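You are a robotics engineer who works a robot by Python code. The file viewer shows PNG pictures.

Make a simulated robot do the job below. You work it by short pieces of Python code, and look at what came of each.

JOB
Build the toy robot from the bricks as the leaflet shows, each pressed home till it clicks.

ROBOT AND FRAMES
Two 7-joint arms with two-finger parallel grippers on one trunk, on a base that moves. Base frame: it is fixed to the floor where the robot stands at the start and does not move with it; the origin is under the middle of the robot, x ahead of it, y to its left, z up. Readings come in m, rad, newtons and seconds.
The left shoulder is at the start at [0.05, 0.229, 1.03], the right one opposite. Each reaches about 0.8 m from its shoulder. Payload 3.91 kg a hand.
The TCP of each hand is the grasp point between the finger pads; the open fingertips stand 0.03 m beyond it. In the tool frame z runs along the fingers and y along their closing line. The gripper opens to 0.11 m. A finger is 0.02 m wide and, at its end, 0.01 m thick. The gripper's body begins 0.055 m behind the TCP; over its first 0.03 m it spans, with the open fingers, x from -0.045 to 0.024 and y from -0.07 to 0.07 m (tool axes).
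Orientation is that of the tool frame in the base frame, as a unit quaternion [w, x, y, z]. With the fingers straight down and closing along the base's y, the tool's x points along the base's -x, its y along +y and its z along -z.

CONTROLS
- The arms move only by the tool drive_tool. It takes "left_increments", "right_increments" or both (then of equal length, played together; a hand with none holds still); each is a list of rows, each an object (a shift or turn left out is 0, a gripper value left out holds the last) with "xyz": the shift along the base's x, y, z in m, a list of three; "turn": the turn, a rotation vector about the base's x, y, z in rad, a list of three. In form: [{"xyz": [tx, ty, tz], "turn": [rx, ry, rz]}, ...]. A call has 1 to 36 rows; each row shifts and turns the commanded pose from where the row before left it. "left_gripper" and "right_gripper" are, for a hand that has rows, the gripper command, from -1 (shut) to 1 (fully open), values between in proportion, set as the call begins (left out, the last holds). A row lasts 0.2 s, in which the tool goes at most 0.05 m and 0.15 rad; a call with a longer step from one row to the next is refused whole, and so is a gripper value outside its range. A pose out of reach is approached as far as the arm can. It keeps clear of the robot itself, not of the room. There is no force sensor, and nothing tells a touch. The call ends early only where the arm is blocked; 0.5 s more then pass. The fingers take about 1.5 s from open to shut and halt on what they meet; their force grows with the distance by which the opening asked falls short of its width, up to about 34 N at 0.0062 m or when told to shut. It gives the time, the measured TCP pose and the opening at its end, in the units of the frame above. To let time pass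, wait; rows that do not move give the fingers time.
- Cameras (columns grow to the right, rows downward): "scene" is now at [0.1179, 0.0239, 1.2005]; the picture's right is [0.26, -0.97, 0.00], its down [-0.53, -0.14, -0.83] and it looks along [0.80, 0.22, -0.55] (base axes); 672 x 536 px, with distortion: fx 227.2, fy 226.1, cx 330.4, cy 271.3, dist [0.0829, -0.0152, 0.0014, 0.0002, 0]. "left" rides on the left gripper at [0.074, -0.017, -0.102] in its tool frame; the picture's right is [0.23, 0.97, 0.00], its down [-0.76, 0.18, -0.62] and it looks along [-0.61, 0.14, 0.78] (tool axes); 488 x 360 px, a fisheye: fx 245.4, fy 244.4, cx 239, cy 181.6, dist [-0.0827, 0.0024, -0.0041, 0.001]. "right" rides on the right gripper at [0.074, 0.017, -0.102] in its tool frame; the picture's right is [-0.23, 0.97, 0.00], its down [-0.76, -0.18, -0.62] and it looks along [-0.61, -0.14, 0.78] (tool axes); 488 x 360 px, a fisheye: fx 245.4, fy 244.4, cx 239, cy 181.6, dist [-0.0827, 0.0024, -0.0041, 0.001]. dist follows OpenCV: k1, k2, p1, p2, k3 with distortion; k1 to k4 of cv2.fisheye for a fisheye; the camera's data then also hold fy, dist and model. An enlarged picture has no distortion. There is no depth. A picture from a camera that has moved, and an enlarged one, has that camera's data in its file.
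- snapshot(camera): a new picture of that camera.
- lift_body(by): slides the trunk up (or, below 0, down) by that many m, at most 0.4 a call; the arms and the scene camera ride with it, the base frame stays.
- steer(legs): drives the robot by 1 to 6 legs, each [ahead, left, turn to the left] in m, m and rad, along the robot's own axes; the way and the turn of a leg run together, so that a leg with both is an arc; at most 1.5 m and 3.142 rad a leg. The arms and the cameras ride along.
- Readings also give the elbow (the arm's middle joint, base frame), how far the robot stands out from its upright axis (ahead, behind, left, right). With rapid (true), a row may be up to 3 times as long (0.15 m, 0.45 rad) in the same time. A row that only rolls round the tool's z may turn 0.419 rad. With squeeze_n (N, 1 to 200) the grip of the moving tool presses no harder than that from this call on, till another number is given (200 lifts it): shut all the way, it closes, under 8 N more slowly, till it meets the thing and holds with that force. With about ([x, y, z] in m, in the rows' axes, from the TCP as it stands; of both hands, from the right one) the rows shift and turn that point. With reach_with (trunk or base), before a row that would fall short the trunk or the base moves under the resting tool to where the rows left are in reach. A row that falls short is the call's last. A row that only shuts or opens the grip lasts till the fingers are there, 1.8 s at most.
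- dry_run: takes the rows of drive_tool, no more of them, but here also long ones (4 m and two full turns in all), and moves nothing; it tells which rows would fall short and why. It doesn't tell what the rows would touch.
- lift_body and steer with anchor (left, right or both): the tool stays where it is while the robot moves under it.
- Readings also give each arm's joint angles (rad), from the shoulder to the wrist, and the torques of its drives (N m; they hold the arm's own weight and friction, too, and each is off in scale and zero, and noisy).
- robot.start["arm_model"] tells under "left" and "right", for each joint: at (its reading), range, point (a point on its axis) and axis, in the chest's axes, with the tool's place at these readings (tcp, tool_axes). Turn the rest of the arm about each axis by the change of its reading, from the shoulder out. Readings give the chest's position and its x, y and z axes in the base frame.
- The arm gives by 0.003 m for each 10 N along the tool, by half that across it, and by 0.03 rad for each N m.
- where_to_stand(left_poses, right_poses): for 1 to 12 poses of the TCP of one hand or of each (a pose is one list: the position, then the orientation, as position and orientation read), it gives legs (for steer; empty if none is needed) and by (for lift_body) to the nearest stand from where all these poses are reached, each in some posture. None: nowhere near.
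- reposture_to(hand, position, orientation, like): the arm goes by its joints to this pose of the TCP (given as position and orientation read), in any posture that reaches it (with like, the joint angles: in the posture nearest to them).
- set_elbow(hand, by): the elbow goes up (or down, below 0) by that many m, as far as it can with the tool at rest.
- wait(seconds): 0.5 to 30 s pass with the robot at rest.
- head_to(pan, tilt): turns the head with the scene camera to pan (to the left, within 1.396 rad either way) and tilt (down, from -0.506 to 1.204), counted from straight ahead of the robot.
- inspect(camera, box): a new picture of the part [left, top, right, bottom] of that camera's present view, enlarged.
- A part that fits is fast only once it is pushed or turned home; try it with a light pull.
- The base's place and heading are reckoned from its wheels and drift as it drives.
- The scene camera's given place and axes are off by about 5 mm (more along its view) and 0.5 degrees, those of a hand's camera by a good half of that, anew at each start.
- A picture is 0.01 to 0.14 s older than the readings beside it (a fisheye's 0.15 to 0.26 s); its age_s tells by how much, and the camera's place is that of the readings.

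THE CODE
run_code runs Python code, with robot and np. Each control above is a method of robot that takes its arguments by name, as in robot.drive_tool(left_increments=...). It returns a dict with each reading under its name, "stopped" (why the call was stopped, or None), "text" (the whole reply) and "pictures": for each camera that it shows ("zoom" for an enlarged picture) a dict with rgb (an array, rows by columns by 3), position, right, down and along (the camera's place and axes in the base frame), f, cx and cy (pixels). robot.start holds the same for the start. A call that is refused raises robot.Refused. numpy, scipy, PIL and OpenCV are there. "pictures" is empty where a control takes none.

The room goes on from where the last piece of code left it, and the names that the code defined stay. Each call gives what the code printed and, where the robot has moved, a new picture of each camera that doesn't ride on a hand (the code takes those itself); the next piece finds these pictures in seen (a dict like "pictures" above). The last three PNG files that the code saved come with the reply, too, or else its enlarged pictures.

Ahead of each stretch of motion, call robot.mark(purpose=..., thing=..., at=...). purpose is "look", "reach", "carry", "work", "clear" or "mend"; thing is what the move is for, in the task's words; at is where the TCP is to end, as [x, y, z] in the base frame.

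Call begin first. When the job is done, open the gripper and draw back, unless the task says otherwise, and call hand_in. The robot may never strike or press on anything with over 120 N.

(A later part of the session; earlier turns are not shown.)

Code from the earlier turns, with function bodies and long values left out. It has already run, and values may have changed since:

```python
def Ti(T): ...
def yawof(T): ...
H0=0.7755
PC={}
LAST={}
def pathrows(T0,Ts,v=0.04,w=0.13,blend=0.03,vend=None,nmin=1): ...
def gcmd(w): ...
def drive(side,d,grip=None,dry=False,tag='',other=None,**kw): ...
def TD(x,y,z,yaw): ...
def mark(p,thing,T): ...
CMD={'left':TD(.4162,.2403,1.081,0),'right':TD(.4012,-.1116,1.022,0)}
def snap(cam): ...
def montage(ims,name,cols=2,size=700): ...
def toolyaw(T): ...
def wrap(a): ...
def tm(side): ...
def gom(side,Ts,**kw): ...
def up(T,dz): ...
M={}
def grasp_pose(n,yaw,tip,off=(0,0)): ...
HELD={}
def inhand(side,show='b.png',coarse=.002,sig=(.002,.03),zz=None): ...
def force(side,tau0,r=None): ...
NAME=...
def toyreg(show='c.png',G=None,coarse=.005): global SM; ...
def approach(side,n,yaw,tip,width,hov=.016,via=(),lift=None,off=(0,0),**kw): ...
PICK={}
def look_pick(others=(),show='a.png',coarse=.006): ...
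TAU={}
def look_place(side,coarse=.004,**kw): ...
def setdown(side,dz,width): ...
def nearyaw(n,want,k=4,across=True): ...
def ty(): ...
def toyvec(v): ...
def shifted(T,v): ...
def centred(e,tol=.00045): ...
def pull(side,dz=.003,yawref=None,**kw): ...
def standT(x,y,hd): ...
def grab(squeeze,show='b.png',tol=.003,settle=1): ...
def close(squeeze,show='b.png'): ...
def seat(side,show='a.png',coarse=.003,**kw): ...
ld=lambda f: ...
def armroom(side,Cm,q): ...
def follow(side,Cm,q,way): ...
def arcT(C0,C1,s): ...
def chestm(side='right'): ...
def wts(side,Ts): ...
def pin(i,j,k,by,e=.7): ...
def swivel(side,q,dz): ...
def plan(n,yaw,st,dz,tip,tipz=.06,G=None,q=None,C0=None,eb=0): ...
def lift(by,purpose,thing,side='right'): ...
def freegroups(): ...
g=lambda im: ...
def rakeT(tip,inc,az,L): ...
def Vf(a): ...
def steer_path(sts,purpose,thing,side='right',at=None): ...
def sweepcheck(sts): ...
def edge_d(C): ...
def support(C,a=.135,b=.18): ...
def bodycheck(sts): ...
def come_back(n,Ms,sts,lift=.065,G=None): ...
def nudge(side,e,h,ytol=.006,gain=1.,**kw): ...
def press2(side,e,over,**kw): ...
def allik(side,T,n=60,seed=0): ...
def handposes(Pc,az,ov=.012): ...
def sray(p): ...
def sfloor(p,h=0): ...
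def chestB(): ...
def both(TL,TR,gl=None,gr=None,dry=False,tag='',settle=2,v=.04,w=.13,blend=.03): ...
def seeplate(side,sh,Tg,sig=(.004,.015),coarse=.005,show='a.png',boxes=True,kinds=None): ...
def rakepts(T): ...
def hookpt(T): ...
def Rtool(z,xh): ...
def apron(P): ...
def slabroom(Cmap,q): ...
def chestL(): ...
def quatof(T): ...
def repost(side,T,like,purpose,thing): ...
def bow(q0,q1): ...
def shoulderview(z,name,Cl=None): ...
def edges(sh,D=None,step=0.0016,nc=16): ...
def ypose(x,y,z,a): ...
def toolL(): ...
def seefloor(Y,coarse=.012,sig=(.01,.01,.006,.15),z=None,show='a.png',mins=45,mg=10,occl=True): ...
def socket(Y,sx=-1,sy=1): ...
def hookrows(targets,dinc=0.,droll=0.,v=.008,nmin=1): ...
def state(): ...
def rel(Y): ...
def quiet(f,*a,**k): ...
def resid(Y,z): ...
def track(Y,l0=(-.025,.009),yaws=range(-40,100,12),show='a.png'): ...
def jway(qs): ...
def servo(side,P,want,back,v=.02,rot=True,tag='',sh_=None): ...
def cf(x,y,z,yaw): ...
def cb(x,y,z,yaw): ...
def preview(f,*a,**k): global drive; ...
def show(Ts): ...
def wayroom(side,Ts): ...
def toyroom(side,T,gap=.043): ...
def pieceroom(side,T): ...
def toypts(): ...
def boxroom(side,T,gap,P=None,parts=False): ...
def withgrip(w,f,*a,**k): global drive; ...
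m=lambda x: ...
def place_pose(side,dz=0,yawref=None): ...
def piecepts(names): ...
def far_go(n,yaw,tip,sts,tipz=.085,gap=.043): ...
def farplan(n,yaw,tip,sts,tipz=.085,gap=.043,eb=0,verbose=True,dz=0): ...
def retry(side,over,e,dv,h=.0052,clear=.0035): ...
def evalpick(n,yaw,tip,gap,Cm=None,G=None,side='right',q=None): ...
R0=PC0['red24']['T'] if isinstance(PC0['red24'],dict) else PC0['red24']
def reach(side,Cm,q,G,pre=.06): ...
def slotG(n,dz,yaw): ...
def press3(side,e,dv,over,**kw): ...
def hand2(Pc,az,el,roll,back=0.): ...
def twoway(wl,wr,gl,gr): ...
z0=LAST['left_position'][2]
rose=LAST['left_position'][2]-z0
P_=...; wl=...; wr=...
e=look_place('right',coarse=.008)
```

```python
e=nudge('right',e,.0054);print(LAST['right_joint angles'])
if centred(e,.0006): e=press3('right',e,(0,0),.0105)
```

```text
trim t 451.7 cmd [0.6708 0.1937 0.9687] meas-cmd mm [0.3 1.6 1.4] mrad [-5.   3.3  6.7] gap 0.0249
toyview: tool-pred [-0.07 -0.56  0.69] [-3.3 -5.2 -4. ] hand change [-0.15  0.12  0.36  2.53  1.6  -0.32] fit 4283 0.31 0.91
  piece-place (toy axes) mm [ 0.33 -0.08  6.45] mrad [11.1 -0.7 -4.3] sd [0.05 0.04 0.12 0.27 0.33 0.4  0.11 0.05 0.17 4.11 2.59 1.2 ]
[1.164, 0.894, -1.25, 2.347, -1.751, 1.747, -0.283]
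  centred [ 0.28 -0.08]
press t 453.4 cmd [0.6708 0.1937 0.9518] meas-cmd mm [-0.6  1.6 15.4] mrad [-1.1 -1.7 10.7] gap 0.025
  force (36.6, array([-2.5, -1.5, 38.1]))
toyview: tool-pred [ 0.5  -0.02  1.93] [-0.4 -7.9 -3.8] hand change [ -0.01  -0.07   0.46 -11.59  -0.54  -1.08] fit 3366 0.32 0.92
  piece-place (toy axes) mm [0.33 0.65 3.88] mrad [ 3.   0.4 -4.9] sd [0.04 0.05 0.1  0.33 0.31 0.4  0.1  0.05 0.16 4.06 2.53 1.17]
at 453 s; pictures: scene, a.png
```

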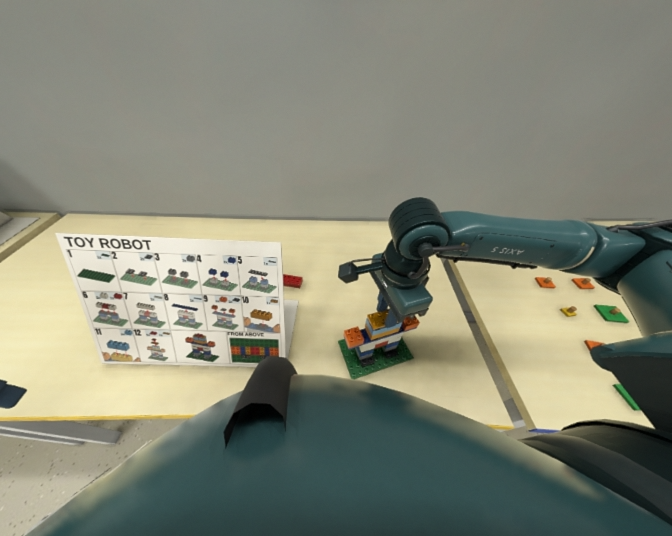

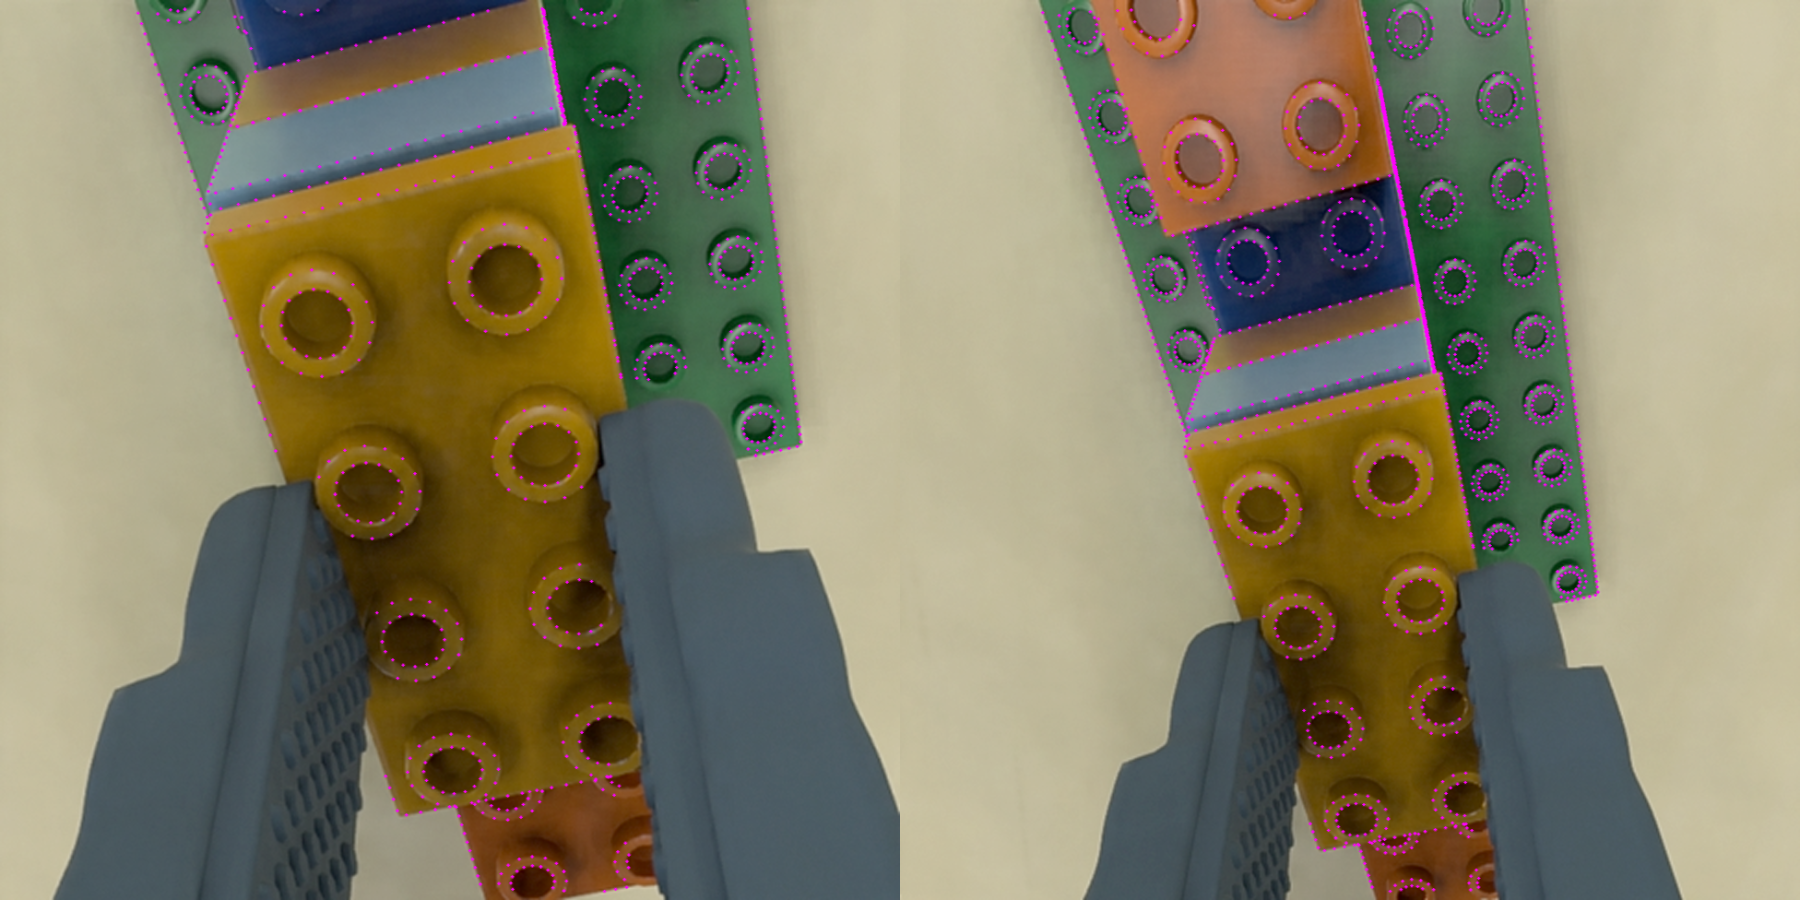

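```python
e=retry('right',.0105,e,(-.0003,-.0009),h=.0056);print(centred(e,.0006),LAST['right_joint angles'])
```

```text
retry t 454.7 cmd [0.6699 0.1936 0.9679] meas-cmd mm [-0.1  0.6  1. ] mrad [-6.1  1.7 13.5] gap 0.0249
toyview: tool-pred [ 0.44  0.12 -0.53] [-5.7 -3.2  0. ] hand change [ 0.13 -0.09 -0.33 -1.53 -1.34 -0.58] fit 4372 0.23 0.92
  piece-place (toy axes) mm [ 0.26 -0.79  5.19] mrad [-4.8 -4.1 -6. ] sd [0.04 0.03 0.11 0.25 0.31 0.38 0.1  0.05 0.15 4.03 2.45 1.18]
  NOT centred [ 0.21 -0.79]
False [1.157, 0.897, -1.25, 2.353, -1.756, 1.747, -0.281]
at 455 s; pictures: scene, a.png
```

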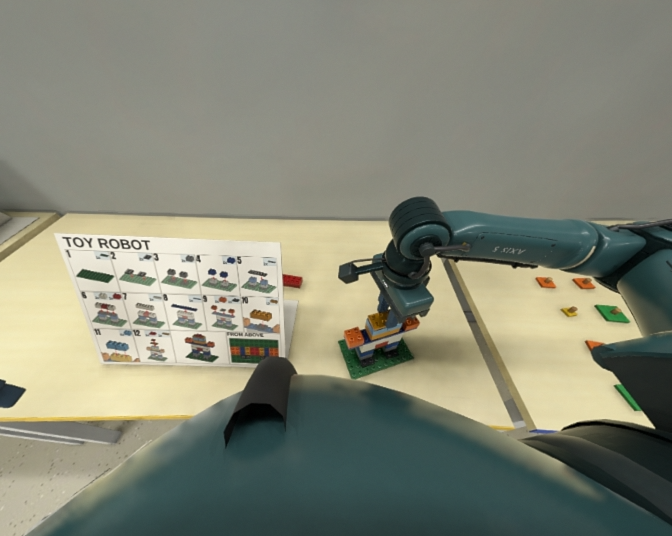

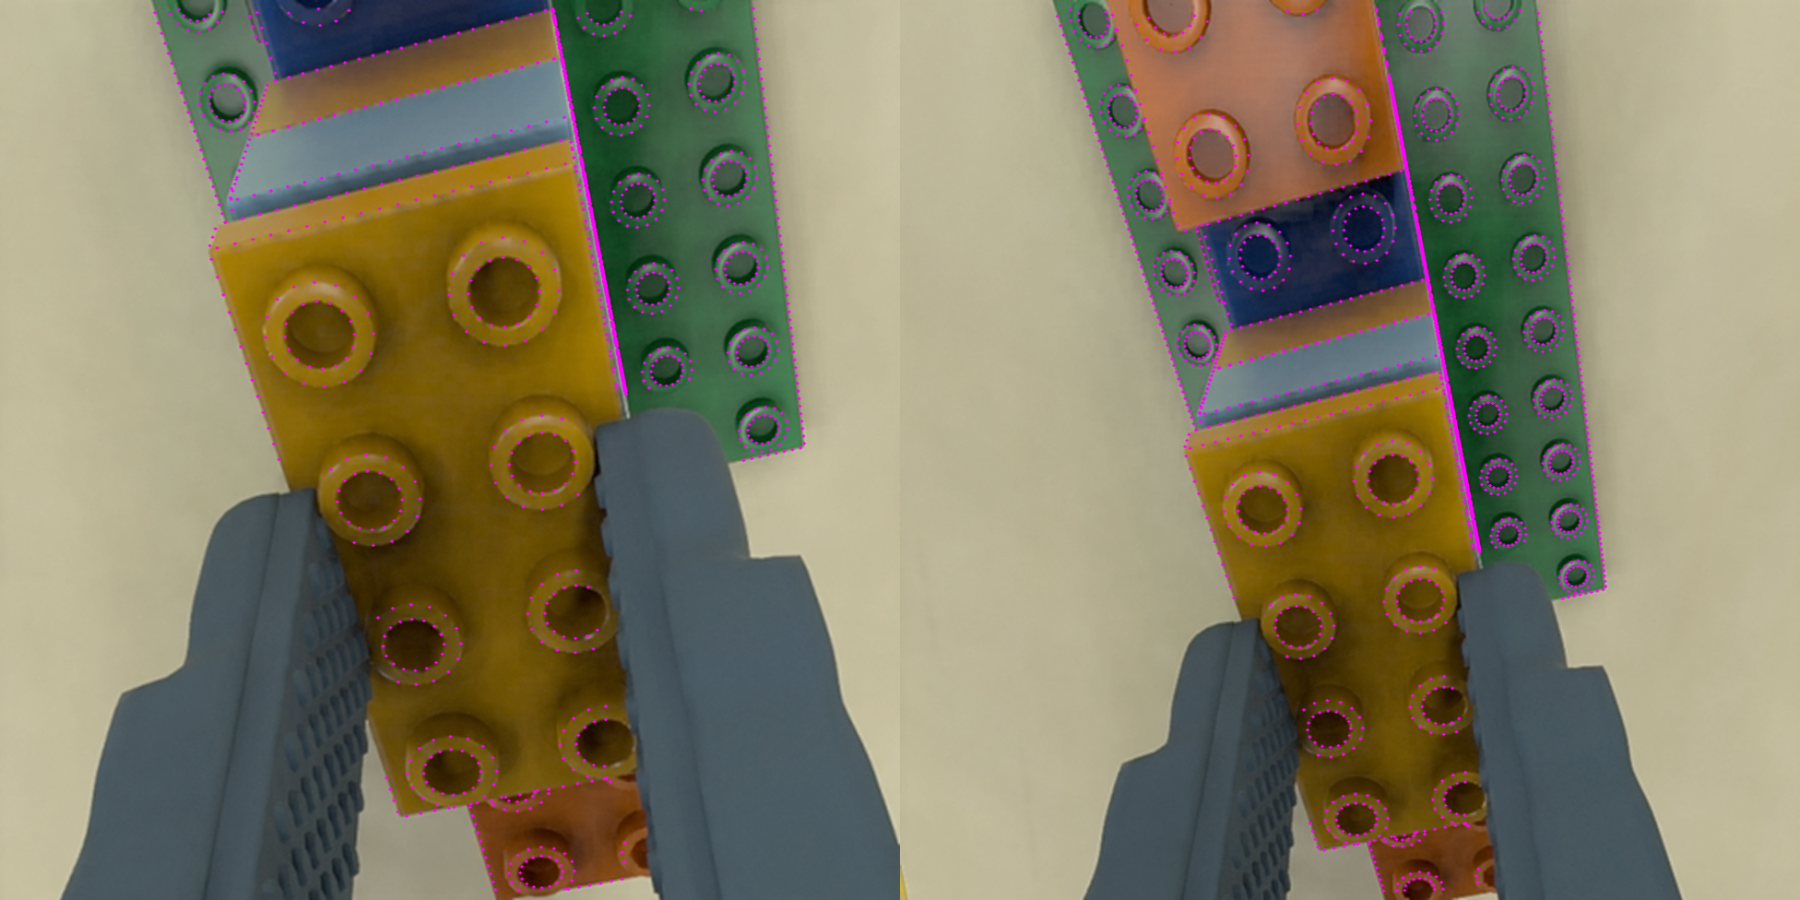

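```python
def press3(side,e,dv,over,dyaw=0.,**kw):
    """sideways by dv (toy axes) first, then straight down"""
    mark('work',NAME[HELD[side]['n']],up(CMD[side],-e[2]));tot=e[2]+over;n=max(2,int(np.ceil((tot-.0015)/.004)))
    v=M[side][:3,:3]@toyvec([dv[0],dv[1],0]);rows=np.zeros((n+4,6));rows[0,:2]=v[:2];rows[0,5]=dyaw;rows[1,2]=-.0015;rows[2:n+2,2]=-(tot-.0015)/n
    if not np.abs(rows[0]).max()>0: rows=rows[1:]
    r=drive(side,rows,tag='press');print('  force',force(side,TAU[side]))
    Tm,e,zz=seat(side,**kw);return e
e=press3('right',e,(0,.0003),.0105,dyaw=.005)
```

```text
press t 456.4 cmd [0.6702 0.1937 0.9522] meas-cmd mm [-0.5  2.5 10. ] mrad [-5.6 -1.1 10.1] gap 0.0249
  force (22.9, array([-2.2, -2.1, 24.5]))
toyview: tool-pred [-0.37  0.05 -1.84] [-4.1 -8.1  0.9] hand change [-0.14  0.09  0.34  2.01  2.07 -0.35] fit 2983 0.31 0.91
  piece-place (toy axes) mm [-0.08 -0.01  0.  ] mrad [ 2.3 -2.4  0.6] sd [0.04 0.04 0.1  0.28 0.29 0.4  0.11 0.05 0.17 4.03 2.6  1.17]
at 456 s; pictures: scene, a.png
```

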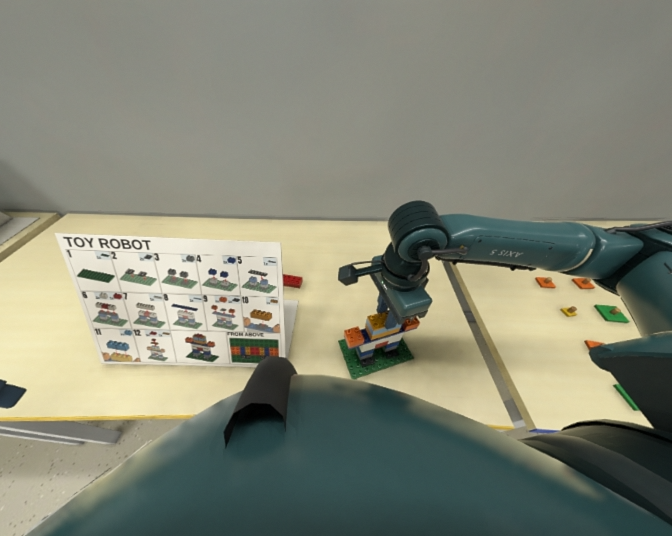

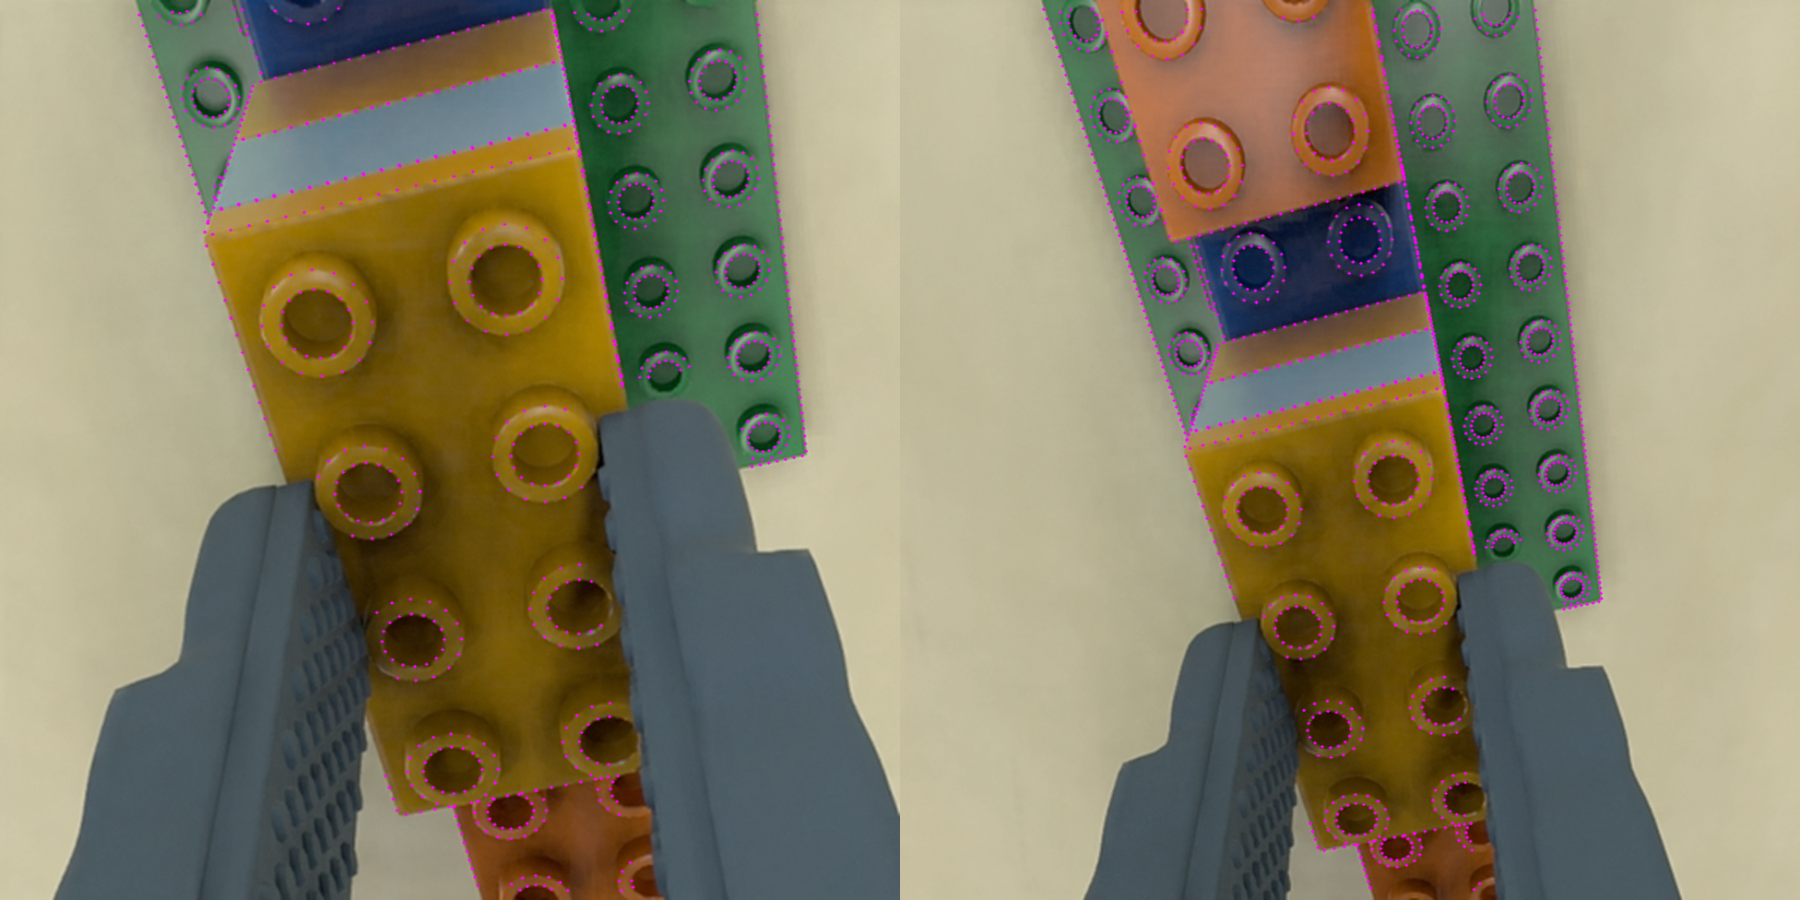

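```python
z0=LAST['right_position'][2];e=pull('right',dz=.0033);rose=LAST['right_position'][2]-z0
if e[2]<.0007 and rose>.0012:
    setdown('right',min(.003,max(.002,rose)),.043)
    zc=chestm()[2,3];qR=np.array(LAST['right_joint angles'])
    for st in [(.295,.40,72),(.30,.40,80),(.295,.42,75),(.295,.38,76)]:
        Cm=standT(*st);Cm[2,3]=zc;print(st,round(float(edge_d(Cm)-support(Cm)),3))
        qs0=np.array([1.15,1.5,-1.55,1.8,-1.6,1.3,-.3])
        for y_ in (-96.9,-6.9):
            GA=TD(.8714,.4421,H0+.0385,np.radians(y_));GB=R0@Ti(PC['red24']['T'])@GA
            print('   R red',y_,reach('right',Cm,qs0,GA,.07),'|',reach('right',Cm,qs0,GB,.04))
        for y_ in (-45,-135,135):
            print('   redpl',y_,reach('right',Cm,np.array([1.15,1.3,-1.55,1.,-1.6,1.3,-1.5-np.radians(y_+45) if y_<0 else 1.6]),grasp_pose('redpl',nearyaw('redpl',np.radians(y_)),.0072),.05))
import glob,os
print(len(glob.glob('*.png')),sorted(glob.glob('*.png'),key=os.path.getmtime)[:60])
```

```text
pull t 457.5 cmd [0.6702 0.1937 0.9657] meas-cmd mm [-0.7  1.   1. ] mrad [-5.   3.3 10.1] gap 0.0249
  force (-1.9, array([-0.6,  0.3, -1.7])) hand rose mm 4.5
toyview: tool-pred [-0.35  0.24 -1.37] [-5.  -6.3  0.4] hand change [-0.01  0.01 -0.    1.4  -0.   -0.11] fit 3463 0.32 0.92
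  piece-place (toy axes) mm [-0.11 -0.07  0.13] mrad [ 1.7 -2.5  0.3] sd [0.04 0.03 0.11 0.27 0.3  0.4  0.11 0.05 0.17 4.03 2.61 1.18]
set down t 458.0 cmd [0.6702 0.1937 0.9627] meas-cmd mm [-0.6  1.   0.2] mrad [-5.   3.3 10.1] gap 0.0249
open t 458.5 cmd [0.6702 0.1937 0.9627] meas-cmd mm [-0.1  1.  -0.3] mrad [-3.9  5.  12.9] gap 0.0428
(0.295, 0.4, 72) 0.013
   R red -96.9 e0.000 r0.039 q2 1.82 q4 1.99 q7 -0.11 | e0.000 r0.084 q2 1.88 q4 1.79 q7 1.22
   R red -6.9 e0.000 r0.000 q2 1.82 q4 1.99 q7 -1.68 | e0.000 r0.084 q2 1.88 q4 1.79 q7 -0.35
   redpl -45 e0.000 r0.029 q2 1.12 q4 0.88 q7 -1.50
   redpl -135 e0.000 r0.029 q2 1.12 q4 0.88 q7 0.07
   redpl 135 e0.000 r0.029 q2 1.12 q4 0.88 q7 1.65
(0.3, 0.4, 80) 0.019
   R red -96.9 e0.000 r0.038 q2 2.00 q4 2.03 q7 -0.14 | e0.000 r0.082 q2 2.05 q4 1.81 q7 1.14
   R red -6.9 e0.000 r0.000 q2 2.00 q4 2.03 q7 -1.71 | e0.000 r0.082 q2 2.06 q4 1.81 q7 -0.42
   redpl -45 e0.000 r0.053 q2 1.36 q4 1.03 q7 -1.47
   redpl -135 e0.000 r0.053 q2 1.36 q4 1.04 q7 0.10
   redpl 135 e0.000 r0.053 q2 1.36 q4 1.04 q7 1.68
(0.295, 0.42, 75) 0.015
   R red -96.9 e0.000 r0.037 q2 1.93 q4 2.01 q7 -0.17 | e0.000 r0.081 q2 1.98 q4 1.79 q7 1.13
   R red -6.9 e0.000 r0.000 q2 1.93 q4 2.01 q7 -1.74 | e0.000 r0.081 q2 1.98 q4 1.79 q7 -0.44
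   redpl -45 e0.000 r0.043 q2 1.27 q4 1.00 q7 -1.48
   redpl -135 e0.000 r0.043 q2 1.27 q4 1.00 q7 0.09
   redpl 135 e0.000 r0.043 q2 1.27 q4 1.00 q7 1.66
(0.295, 0.38, 76) 0.019
   R red -96.9 e0.000 r0.040 q2 1.86 q4 1.99 q7 -0.09 | e0.000 r0.085 q2 1.93 q4 1.80 q7 1.23
   R red -6.9 e0.000 r0.000 q2 1.86 q4 1.99 q7 -1.66 | e0.000 r0.085 q2 1.93 q4 1.79 q7 -0.34
   redpl -45 e0.000 r0.032 q2 1.17 q4 0.88 q7 -1.50
   redpl -135 e0.000 r0.032 q2 1.17 q4 0.88 q7 0.07
   redpl 135 e0.000 r0.032 q2 1.17 q4 0.88 q7 1.65
3 ['c.png', 'b.png', 'a.png']
at 459 s; pictures: scene, a.png
```

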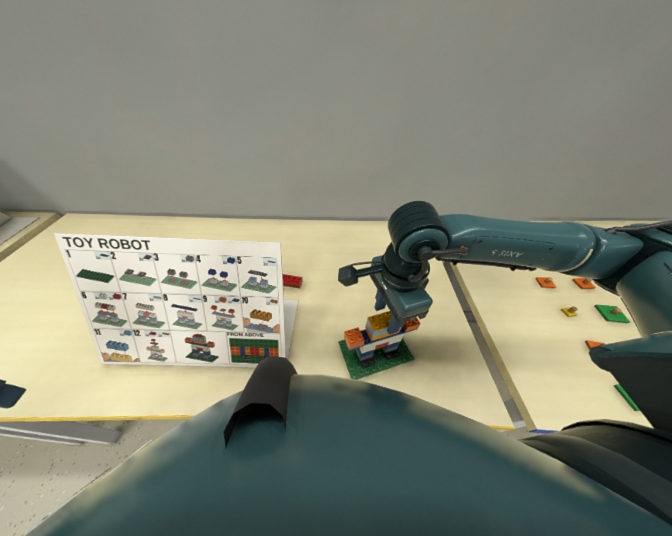

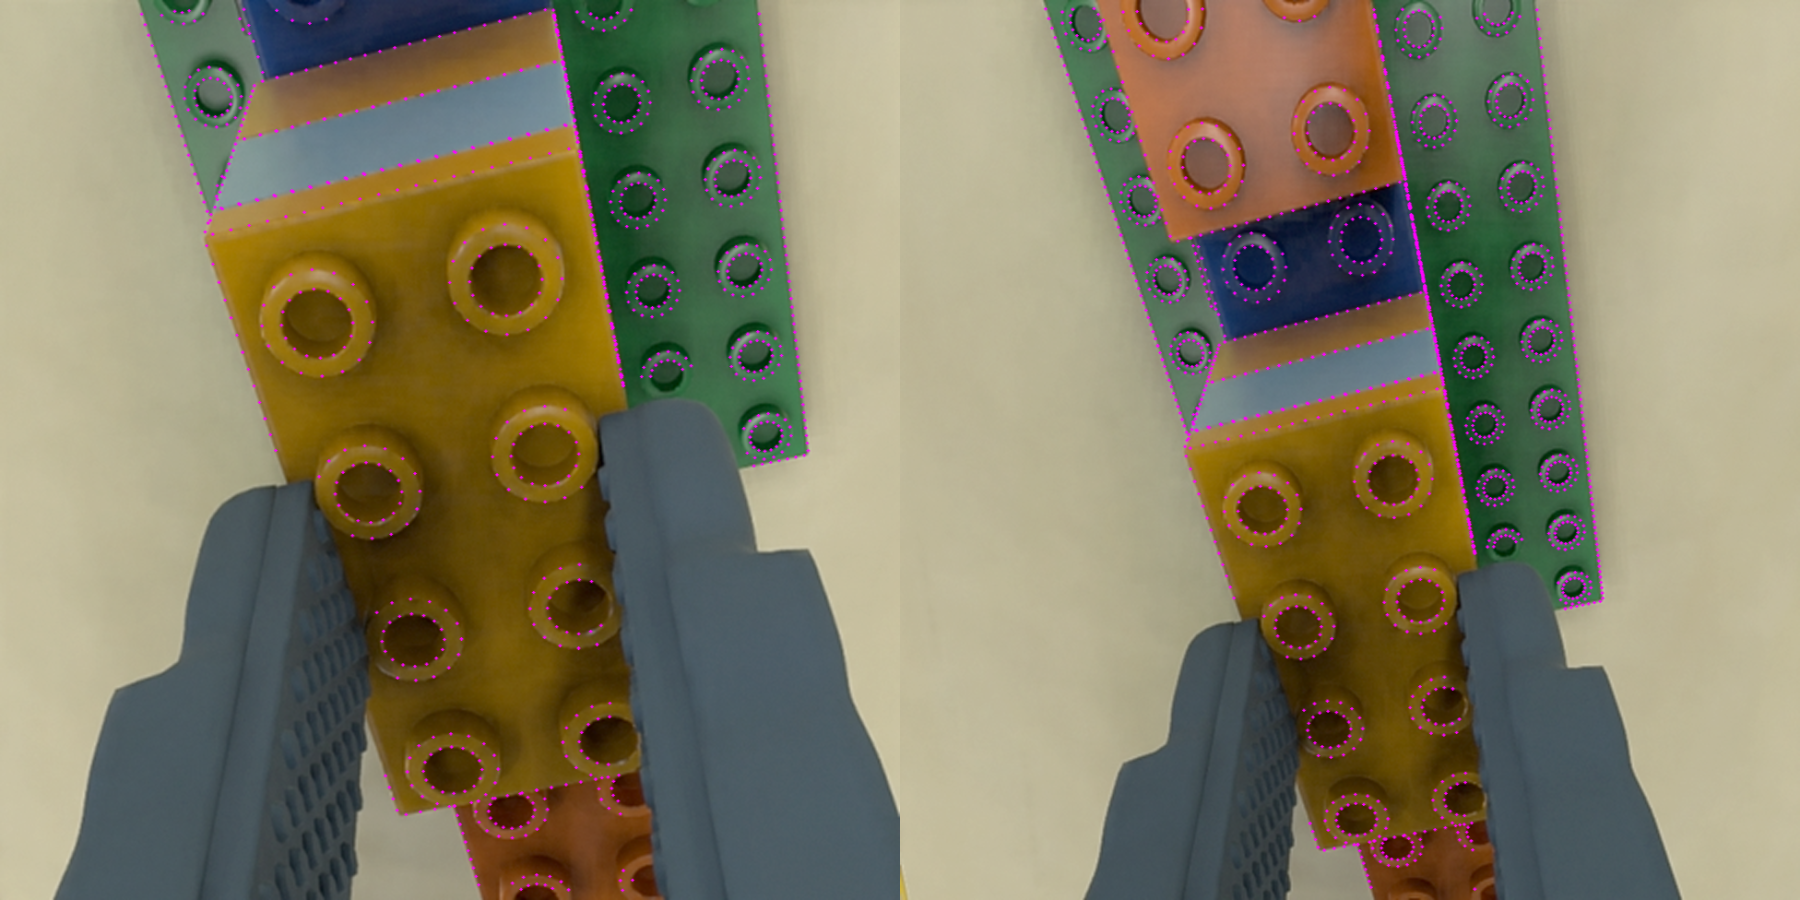

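```python
NAME['red24']='spare red 2x4 brick (put back)'
FAR=[(.29,.31,47),(.30,.395,80)]
yaw=nearyaw('red24',np.radians(-97),k=2);print(np.degrees(yaw))
way,G=farplan('red24',yaw,.0085,FAR,tipz=.075);bodycheck(FAR)
def sweeptoy(sts,Trel,side='right',gap=.043):
    C=chestm(side);P=toypts();o=[]
    for st in sts:
        N=standT(*st);N[2,3]=C[2,3];o+=[boxroom(side,arcT(C,N,s_)@Trel,gap,P) for s_ in np.linspace(0,1,15)];C=N
    return min(o)
print('hand to build in the swing',sweeptoy(FAR,Ti(chestm())@way[-1]))
Ts,gp,kw=preview(gom,'right',way);P=toypts();print([boxroom('right',T,.043,P) for T in Ts]);show(Ts)
```

```text
-96.9249671257674
red24 -97 (0.3, 0.395, 80) ik 0.0115 0.0 sweep {'upper': 0.184, 'fore': 0.057, 'wrist': 0.057, 'hand': 0.045} down {'upper': 0.157, 'fore': 0.042, 'wrist': 0.057, 'hand': 0.049} others 0.121 q [ 0.64  1.95 -1.67  1.91 -1.55  0.54 -0.12] home pose [ 0.622 -0.22   0.88 ] -161
body room [[0.03, 0.023, 0.017, 0.014, 0.012, 0.014, 0.017], [0.017, 0.009, 0.004, 0.003, 0.005, 0.01, 0.019]]
hand to build in the swing 0.044
[0.016, 0.022, 0.033, 0.055, 0.073, 0.1, 0.129, 0.153, 0.175, 0.187, 0.209, 0.227, 0.25, 0.263, 0.263, 0.263]
[0.6769 0.1919 0.9781] -68.6
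[0.6726 0.1592 0.9847] -76.0
[0.6682 0.1262 0.9847] -83.3
[0.6638 0.0933 0.9847] -90.7
[0.6595 0.0603 0.9847] -98.1
[0.6551 0.0273 0.9847] -105.5
[ 0.6507 -0.0056  0.9846] -112.8
[ 0.6464 -0.0386  0.9793] -120.2
[ 0.642  -0.0716  0.9634] -127.6
[ 0.6376 -0.1045  0.945 ] -135.0
[ 0.6333 -0.1375  0.9266] -142.3
[ 0.6289 -0.1705  0.9081] -149.7
[ 0.6245 -0.2034  0.8897] -157.1
[ 0.6223 -0.2199  0.8805] -160.8
[ 0.6223 -0.2199  0.8805] -160.8
[ 0.6223 -0.2199  0.8805] -160.8
at 459 s; pictures: none, as the robot has not moved
```

```python
way[1]=TD(.745,-.02,way[1][2,3],toolyaw(way[1]))
Ts,gp,kw=preview(gom,'right',way);rm=[boxroom('right',T,.043,P) for T in Ts];print(rm);wayroom('right',Ts)
r=gom('right',way,dry=True)
if min(rm)>.012 and 'short' not in r['text']:
    mark('mend',NAME['red24'],M['right']@G);gom('right',way,tag='stretch',settle=1)
    PICK.update(side='right',n='red24',yaw=yaw,tip=.0085,off=(0,0))
    print(LAST['right_joint angles'],LAST['right_elbow']);sweepcheck(FAR);print(sweeptoy(FAR,Ti(chestm())@tm('right')))
    toyreg()
```

```text
[0.016, 0.023, 0.03, 0.053, 0.062, 0.078, 0.1, 0.124, 0.146, 0.167, 0.187, 0.203, 0.224, 0.249, 0.263, 0.263, 0.263]
  ik err 0.0 {'upper': 0.428, 'fore': 0.217, 'wrist': 0.197, 'hand': 0.133} end q [ 0.96  2.14 -1.7   2.02 -1.54  0.84 -0.2 ] toy room 0.034
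dry 17 every row is in reach
stretch t 461.9 cmd [ 0.6177 -0.2209  0.8842] meas-cmd mm [0.1 0.6 0.9] mrad [ 5.6  3.  14.5] gap 0.0428
[0.956, 2.136, -1.702, 2.016, -1.532, 0.843, -0.227] [0.3943, -0.2299, 1.2721]
{'left': {'upper': 0.407, 'fore': 0.284, 'wrist': 0.248, 'hand': 0.212}, 'right': {'upper': 0.18, 'fore': 0.058, 'wrist': 0.058, 'hand': 0.046}} hand-toy 0.17 tips 0.076 end [0.8718 0.4418 0.8814]
0.044
scenereg [0.2  0.57 2.56] [-0.5  2.6 -1.6] 468 0.2 0.95
toy moved [ 0.09 -2.34  0.52] 3945 0.61
at 462 s; pictures: scene, c.png
```

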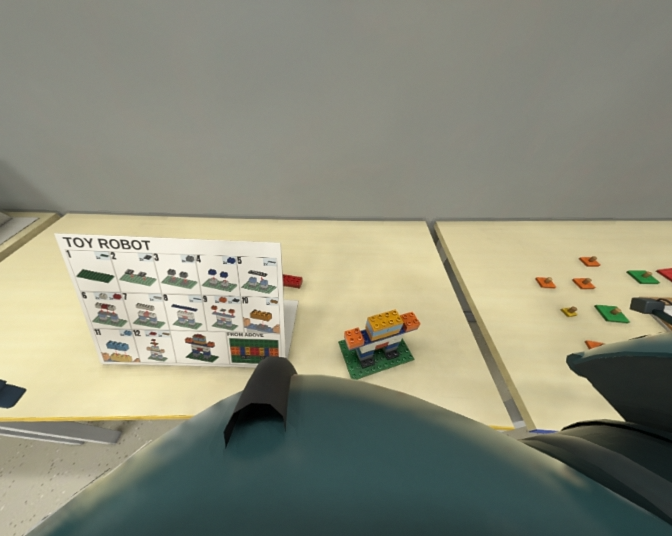

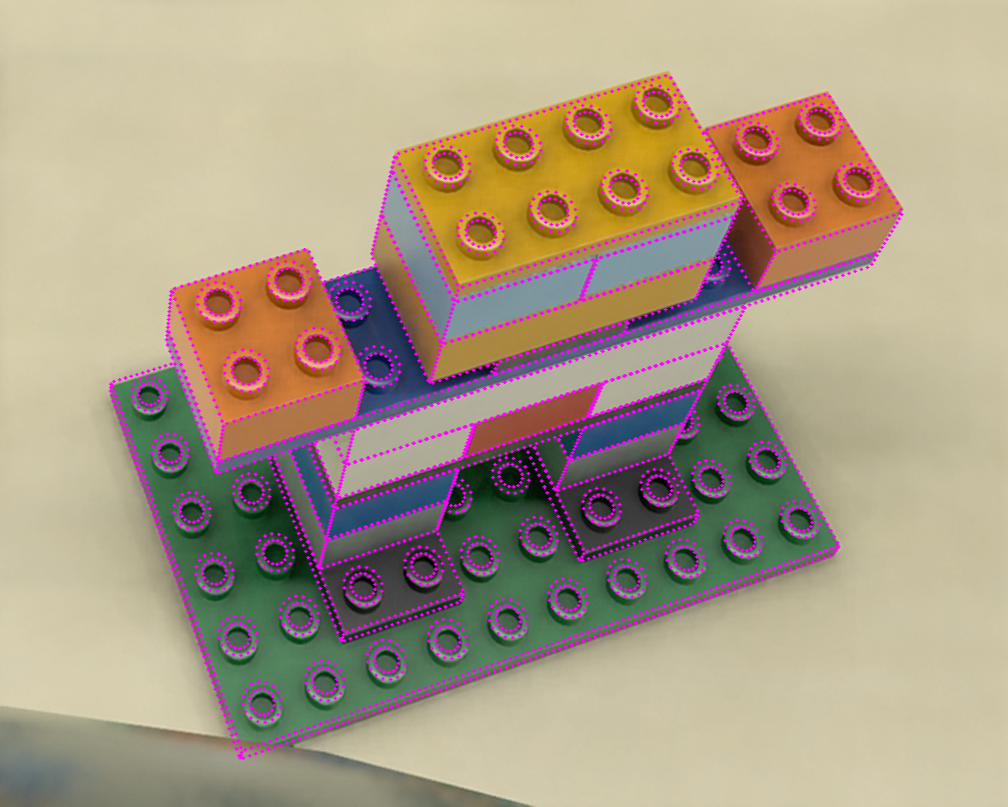

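```python
Msave=M['right'].copy();Cback=chestm()
steer_path(FAR,'mend',NAME['red24'],at=M['right']@G)
look_pick(coarse=.02)
print(tm('right')[:3,3],np.degrees(toolyaw(tm('right'))),chestm()[:3,3],np.degrees(yawof(chestm())))
G=grasp_pose('red24',yaw,.0085);wayroom('right',[G])
```

```text
steer t 465.6 legs [[-0.015, 0.053, 0.538], [0.082, 0.029, 0.576]] chest [0.2911, 0.3899, 1.1892] 80.07 stopped None [array([ 1.3, -0.4, -0.6]), array([-0.8,  1. , -1. ])] gaps 0.0435 0.0428
locate: map-pred mm [-0.84  1.65  0.06] mrad [-1.   2.4 14.7] sd [0.18 0.2  0.19 2.23 2.17 1.12] 520 0.28 0.92 tips above table 75.1
[0.8713 0.4381 0.8806] -96.34195197476348 [0.2984 0.3954 1.1857] 79.64688479499904
  ik err 0.0 {'upper': 0.155, 'fore': 0.04, 'wrist': 0.056, 'hand': 0.049} end q [ 0.94  1.96 -1.86  1.9  -1.63  0.67 -0.13] toy room 0.179
at 466 s; pictures: scene, a.png
```

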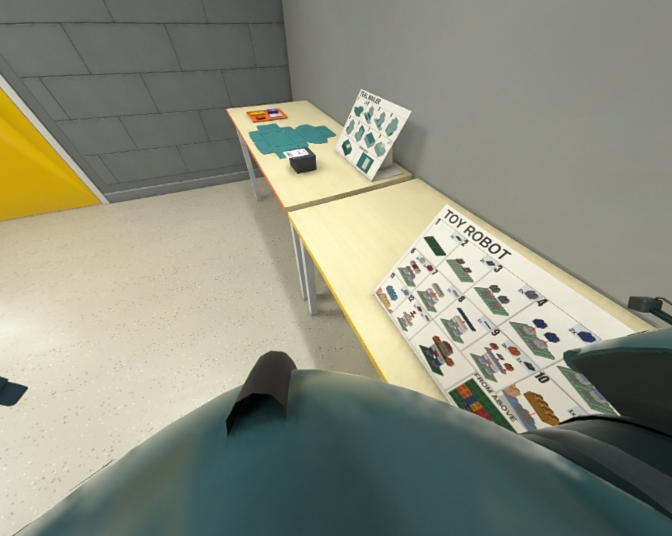

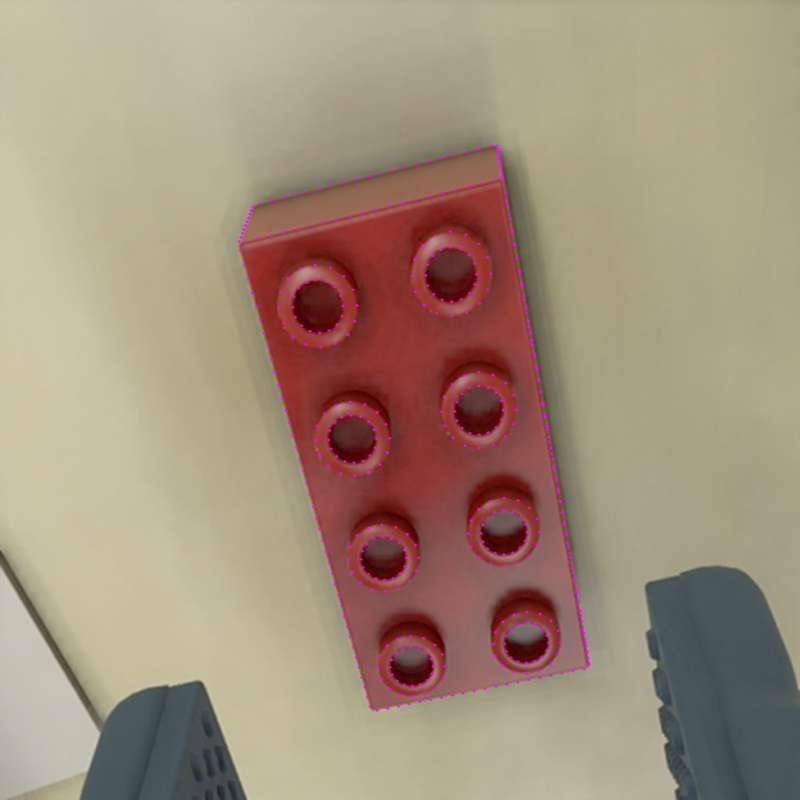

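```python
Tred=PC['red24']['T'].copy()
try: grab(25,tol=.004)
except RuntimeError as ex:
    d_=(Ti(tm('right'))@grasp_pose('red24',yaw,.0085))[:3,3];print(ex,d_)
    if np.abs(d_).max()<.004: close(25)
T=tm('right');GB=R0@Ti(Tred)@T;GB=TD(GB[0,3],GB[1,3],T[2,3]+.0003,toolyaw(GB));print(GB[:3,3],np.degrees(toolyaw(GB)),np.degrees(wrap(toolyaw(GB)-toolyaw(T))))
way=[up(T,.014),up(GB,.014),up(GB,.003)]
Ts,gp,kw=preview(gom,'right',way,blend=.012);show(Ts);wayroom('right',Ts);r=gom('right',way,dry=True,blend=.012)
```

```text
down t 467.2 cmd [0.8637 0.4408 0.8176] meas-cmd mm [-2.3  0.4  1.1] mrad [-1.   7.1  0.2] gap 0.0428
locate: map-pred mm [-0.28 -0.38  1.23] mrad [ 0.   1.1 -1.3] sd [0.07 0.05 0.13 2.05 1.87 1.03] 505 0.33 0.92 tips above table 9.7
  off in tool axes [-0.4 -0.2 -1.2]
close t 468.4 cmd [0.8637 0.4408 0.8176] meas-cmd mm [-2.4  0.3  0.9] mrad [-1.   7.1  1.6] gap 0.0303
inhand: bottom centre in tool mm [ 0.84  0.15 38.56] mrad [-9.9  0.4 -0.9] change [ 0.43  0.09  1.17 -9.92 -0.38 -0.44] sd [0.1  0.08 0.13 3.43 2.17 1.27] 426 0.35 0.88
[0.9151 0.3895 0.8144] 169.8224507978064 -93.17685277053688
[0.8722 0.4404 0.8253] -99.3
[0.8757 0.4363 0.8277] -106.7
[0.8791 0.4321 0.8281] -114.0
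[0.8826 0.428  0.8281] -121.4
[0.8861 0.4239 0.8282] -128.7
[0.8895 0.4198 0.8282] -136.1
[0.893  0.4157 0.8282] -143.4
[0.8965 0.4115 0.8282] -150.8
[0.9    0.4074 0.8283] -158.1
[0.9034 0.4033 0.8283] -165.5
[0.9069 0.3992 0.8283] -172.8
[0.9104 0.3951 0.828 ] 179.8
[0.9138 0.3909 0.8263] 172.5
[0.9151 0.3895 0.8174] 169.8
[0.9151 0.3895 0.8174] 169.8
[0.9151 0.3895 0.8174] 169.8
  ik err 0.0 {'upper': 0.159, 'fore': 0.042, 'wrist': 0.061, 'hand': 0.071} end q [ 0.92  2.02 -1.92  1.75 -1.36  0.61  1.14] toy room 0.192
dry 16 every row is in reach
at 468 s; pictures: scene, b.png
```

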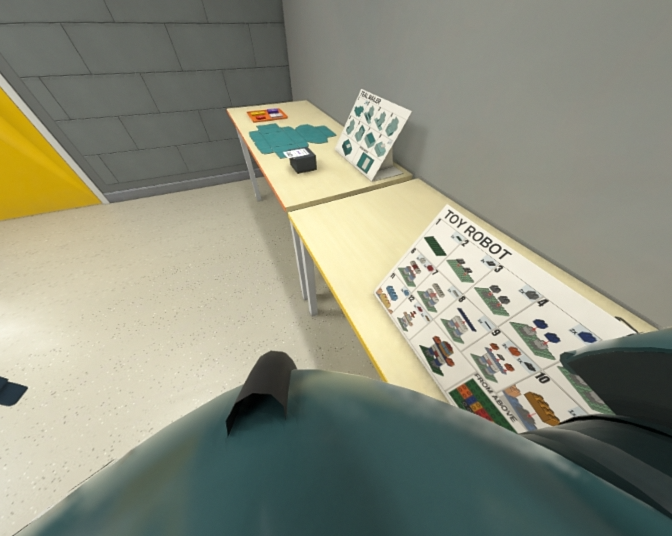

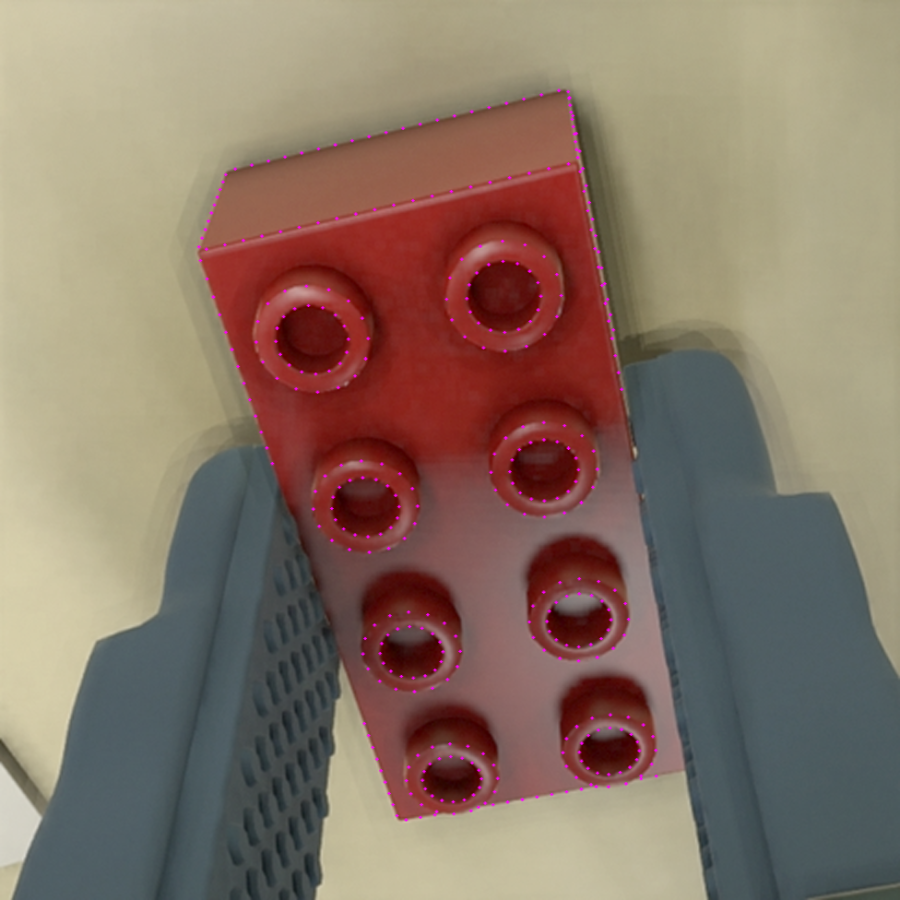

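```python
mark('mend',NAME['red24'],M['right']@GB);TAU['right']=np.array(LAST['right_joint torques']);z0=LAST['right_position'][2]
d=pathrows(CMD['right'],[M['right']@T_w for T_w in way],.04,.13,.012);ex=np.zeros((4,6));ex[0,2]=-.0025;ex[1,2]=-.0015
r=drive('right',np.vstack([d,ex]),tag='put back');print('height against the pick',round((LAST['right_position'][2]-z0)*1e3,1),'mm',r['right_finger_gap'])
if abs(LAST['right_position'][2]-z0)<.0025:
    mark('clear',NAME['red24'],up(CMD['right'],.03));drive('right',np.zeros((1,6)),grip=gcmd(.043),tag='open')
    PC['red24']['T']=R0.copy();PC['red24']['held']=False;HELD.pop('right',None)
    z=snap('right');montage([g(z['rgb'])],'b.png',cols=1,size=900)
    T0=tm('right');look_pick(coarse=.004);print(np.round((tm('right')[:3,3]-T0[:3,3])*1e3,1))
    yaw=nearyaw('redpl',np.radians(135));G=grasp_pose('redpl',yaw,.0072)
    via=[up(tm('right'),.04),TD(1.0,.575,.865,np.radians(143))]
    Ts,gp,kw=preview(approach,'right','redpl',yaw,.0072,.043,via=via,hov=.02);show(Ts);wayroom('right',Ts);Pq=piecepts(['red24','green']);print([boxroom('right',T,.043,Pq) for T in Ts])
    r=gom('right',via+[G],dry=True)
```

```text
put back t 472.1 cmd [0.9081 0.389  0.8169] meas-cmd mm [-0.4  1.3  1.3] mrad [4.2 1.7 4.1] gap 0.0303
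height against the pick -0.3 mm 0.0303
open t 472.7 cmd [0.9081 0.389  0.8169] meas-cmd mm [-2.3  0.  -0.5] mrad [4.2 1.7 4.1] gap 0.0425
locate: map-pred mm [-0.62 -0.28 -0.  ] mrad [-0.1  0.3  0.2] sd [0.07 0.05 0.13 2.13 1.9  1.01] 508 0.31 0.9 tips above table 7.9
[-0.6 -0.3 -0. ]
[0.9145 0.3892 0.832 ] 169.8
[0.9145 0.3892 0.8694] 169.8
[0.9145 0.3892 0.9068] 169.8
[0.9145 0.3892 0.9441] 169.8
[0.9145 0.3892 0.9689] 169.8
[0.9145 0.3892 0.9315] 169.8
[0.9145 0.3892 0.8942] 169.8
[0.9176 0.396  0.859 ] 168.8
[0.9328 0.4291 0.8559] 164.1
[0.9484 0.463  0.858 ] 159.2
[0.964  0.4969 0.8601] 154.3
[0.9796 0.5308 0.8622] 149.4
[0.9953 0.5646 0.8644] 144.4
[1.0118 0.598  0.8677] 139.0
[1.0239 0.6216 0.8505] 135.0
[1.0239 0.6216 0.8318] 135.0
[1.0239 0.6216 0.8318] 135.0
[1.0239 0.6216 0.8318] 135.0
  ik err 0.0 {'upper': 0.054, 'fore': 0.076, 'wrist': 0.102, 'hand': 0.102} end q [ 0.99  1.37 -1.46  0.93 -1.38  1.14  1.69] toy room 0.204
[0.009, 0.041, 0.078, 0.116, 0.14, 0.103, 0.066, 0.03, 0.027, 0.043, 0.073, 0.107, 0.138, 0.139, 0.139, 0.127, 0.127, 0.127]
dry 11 every row is in reach
at 473 s; pictures: scene, b.png, a.png
```

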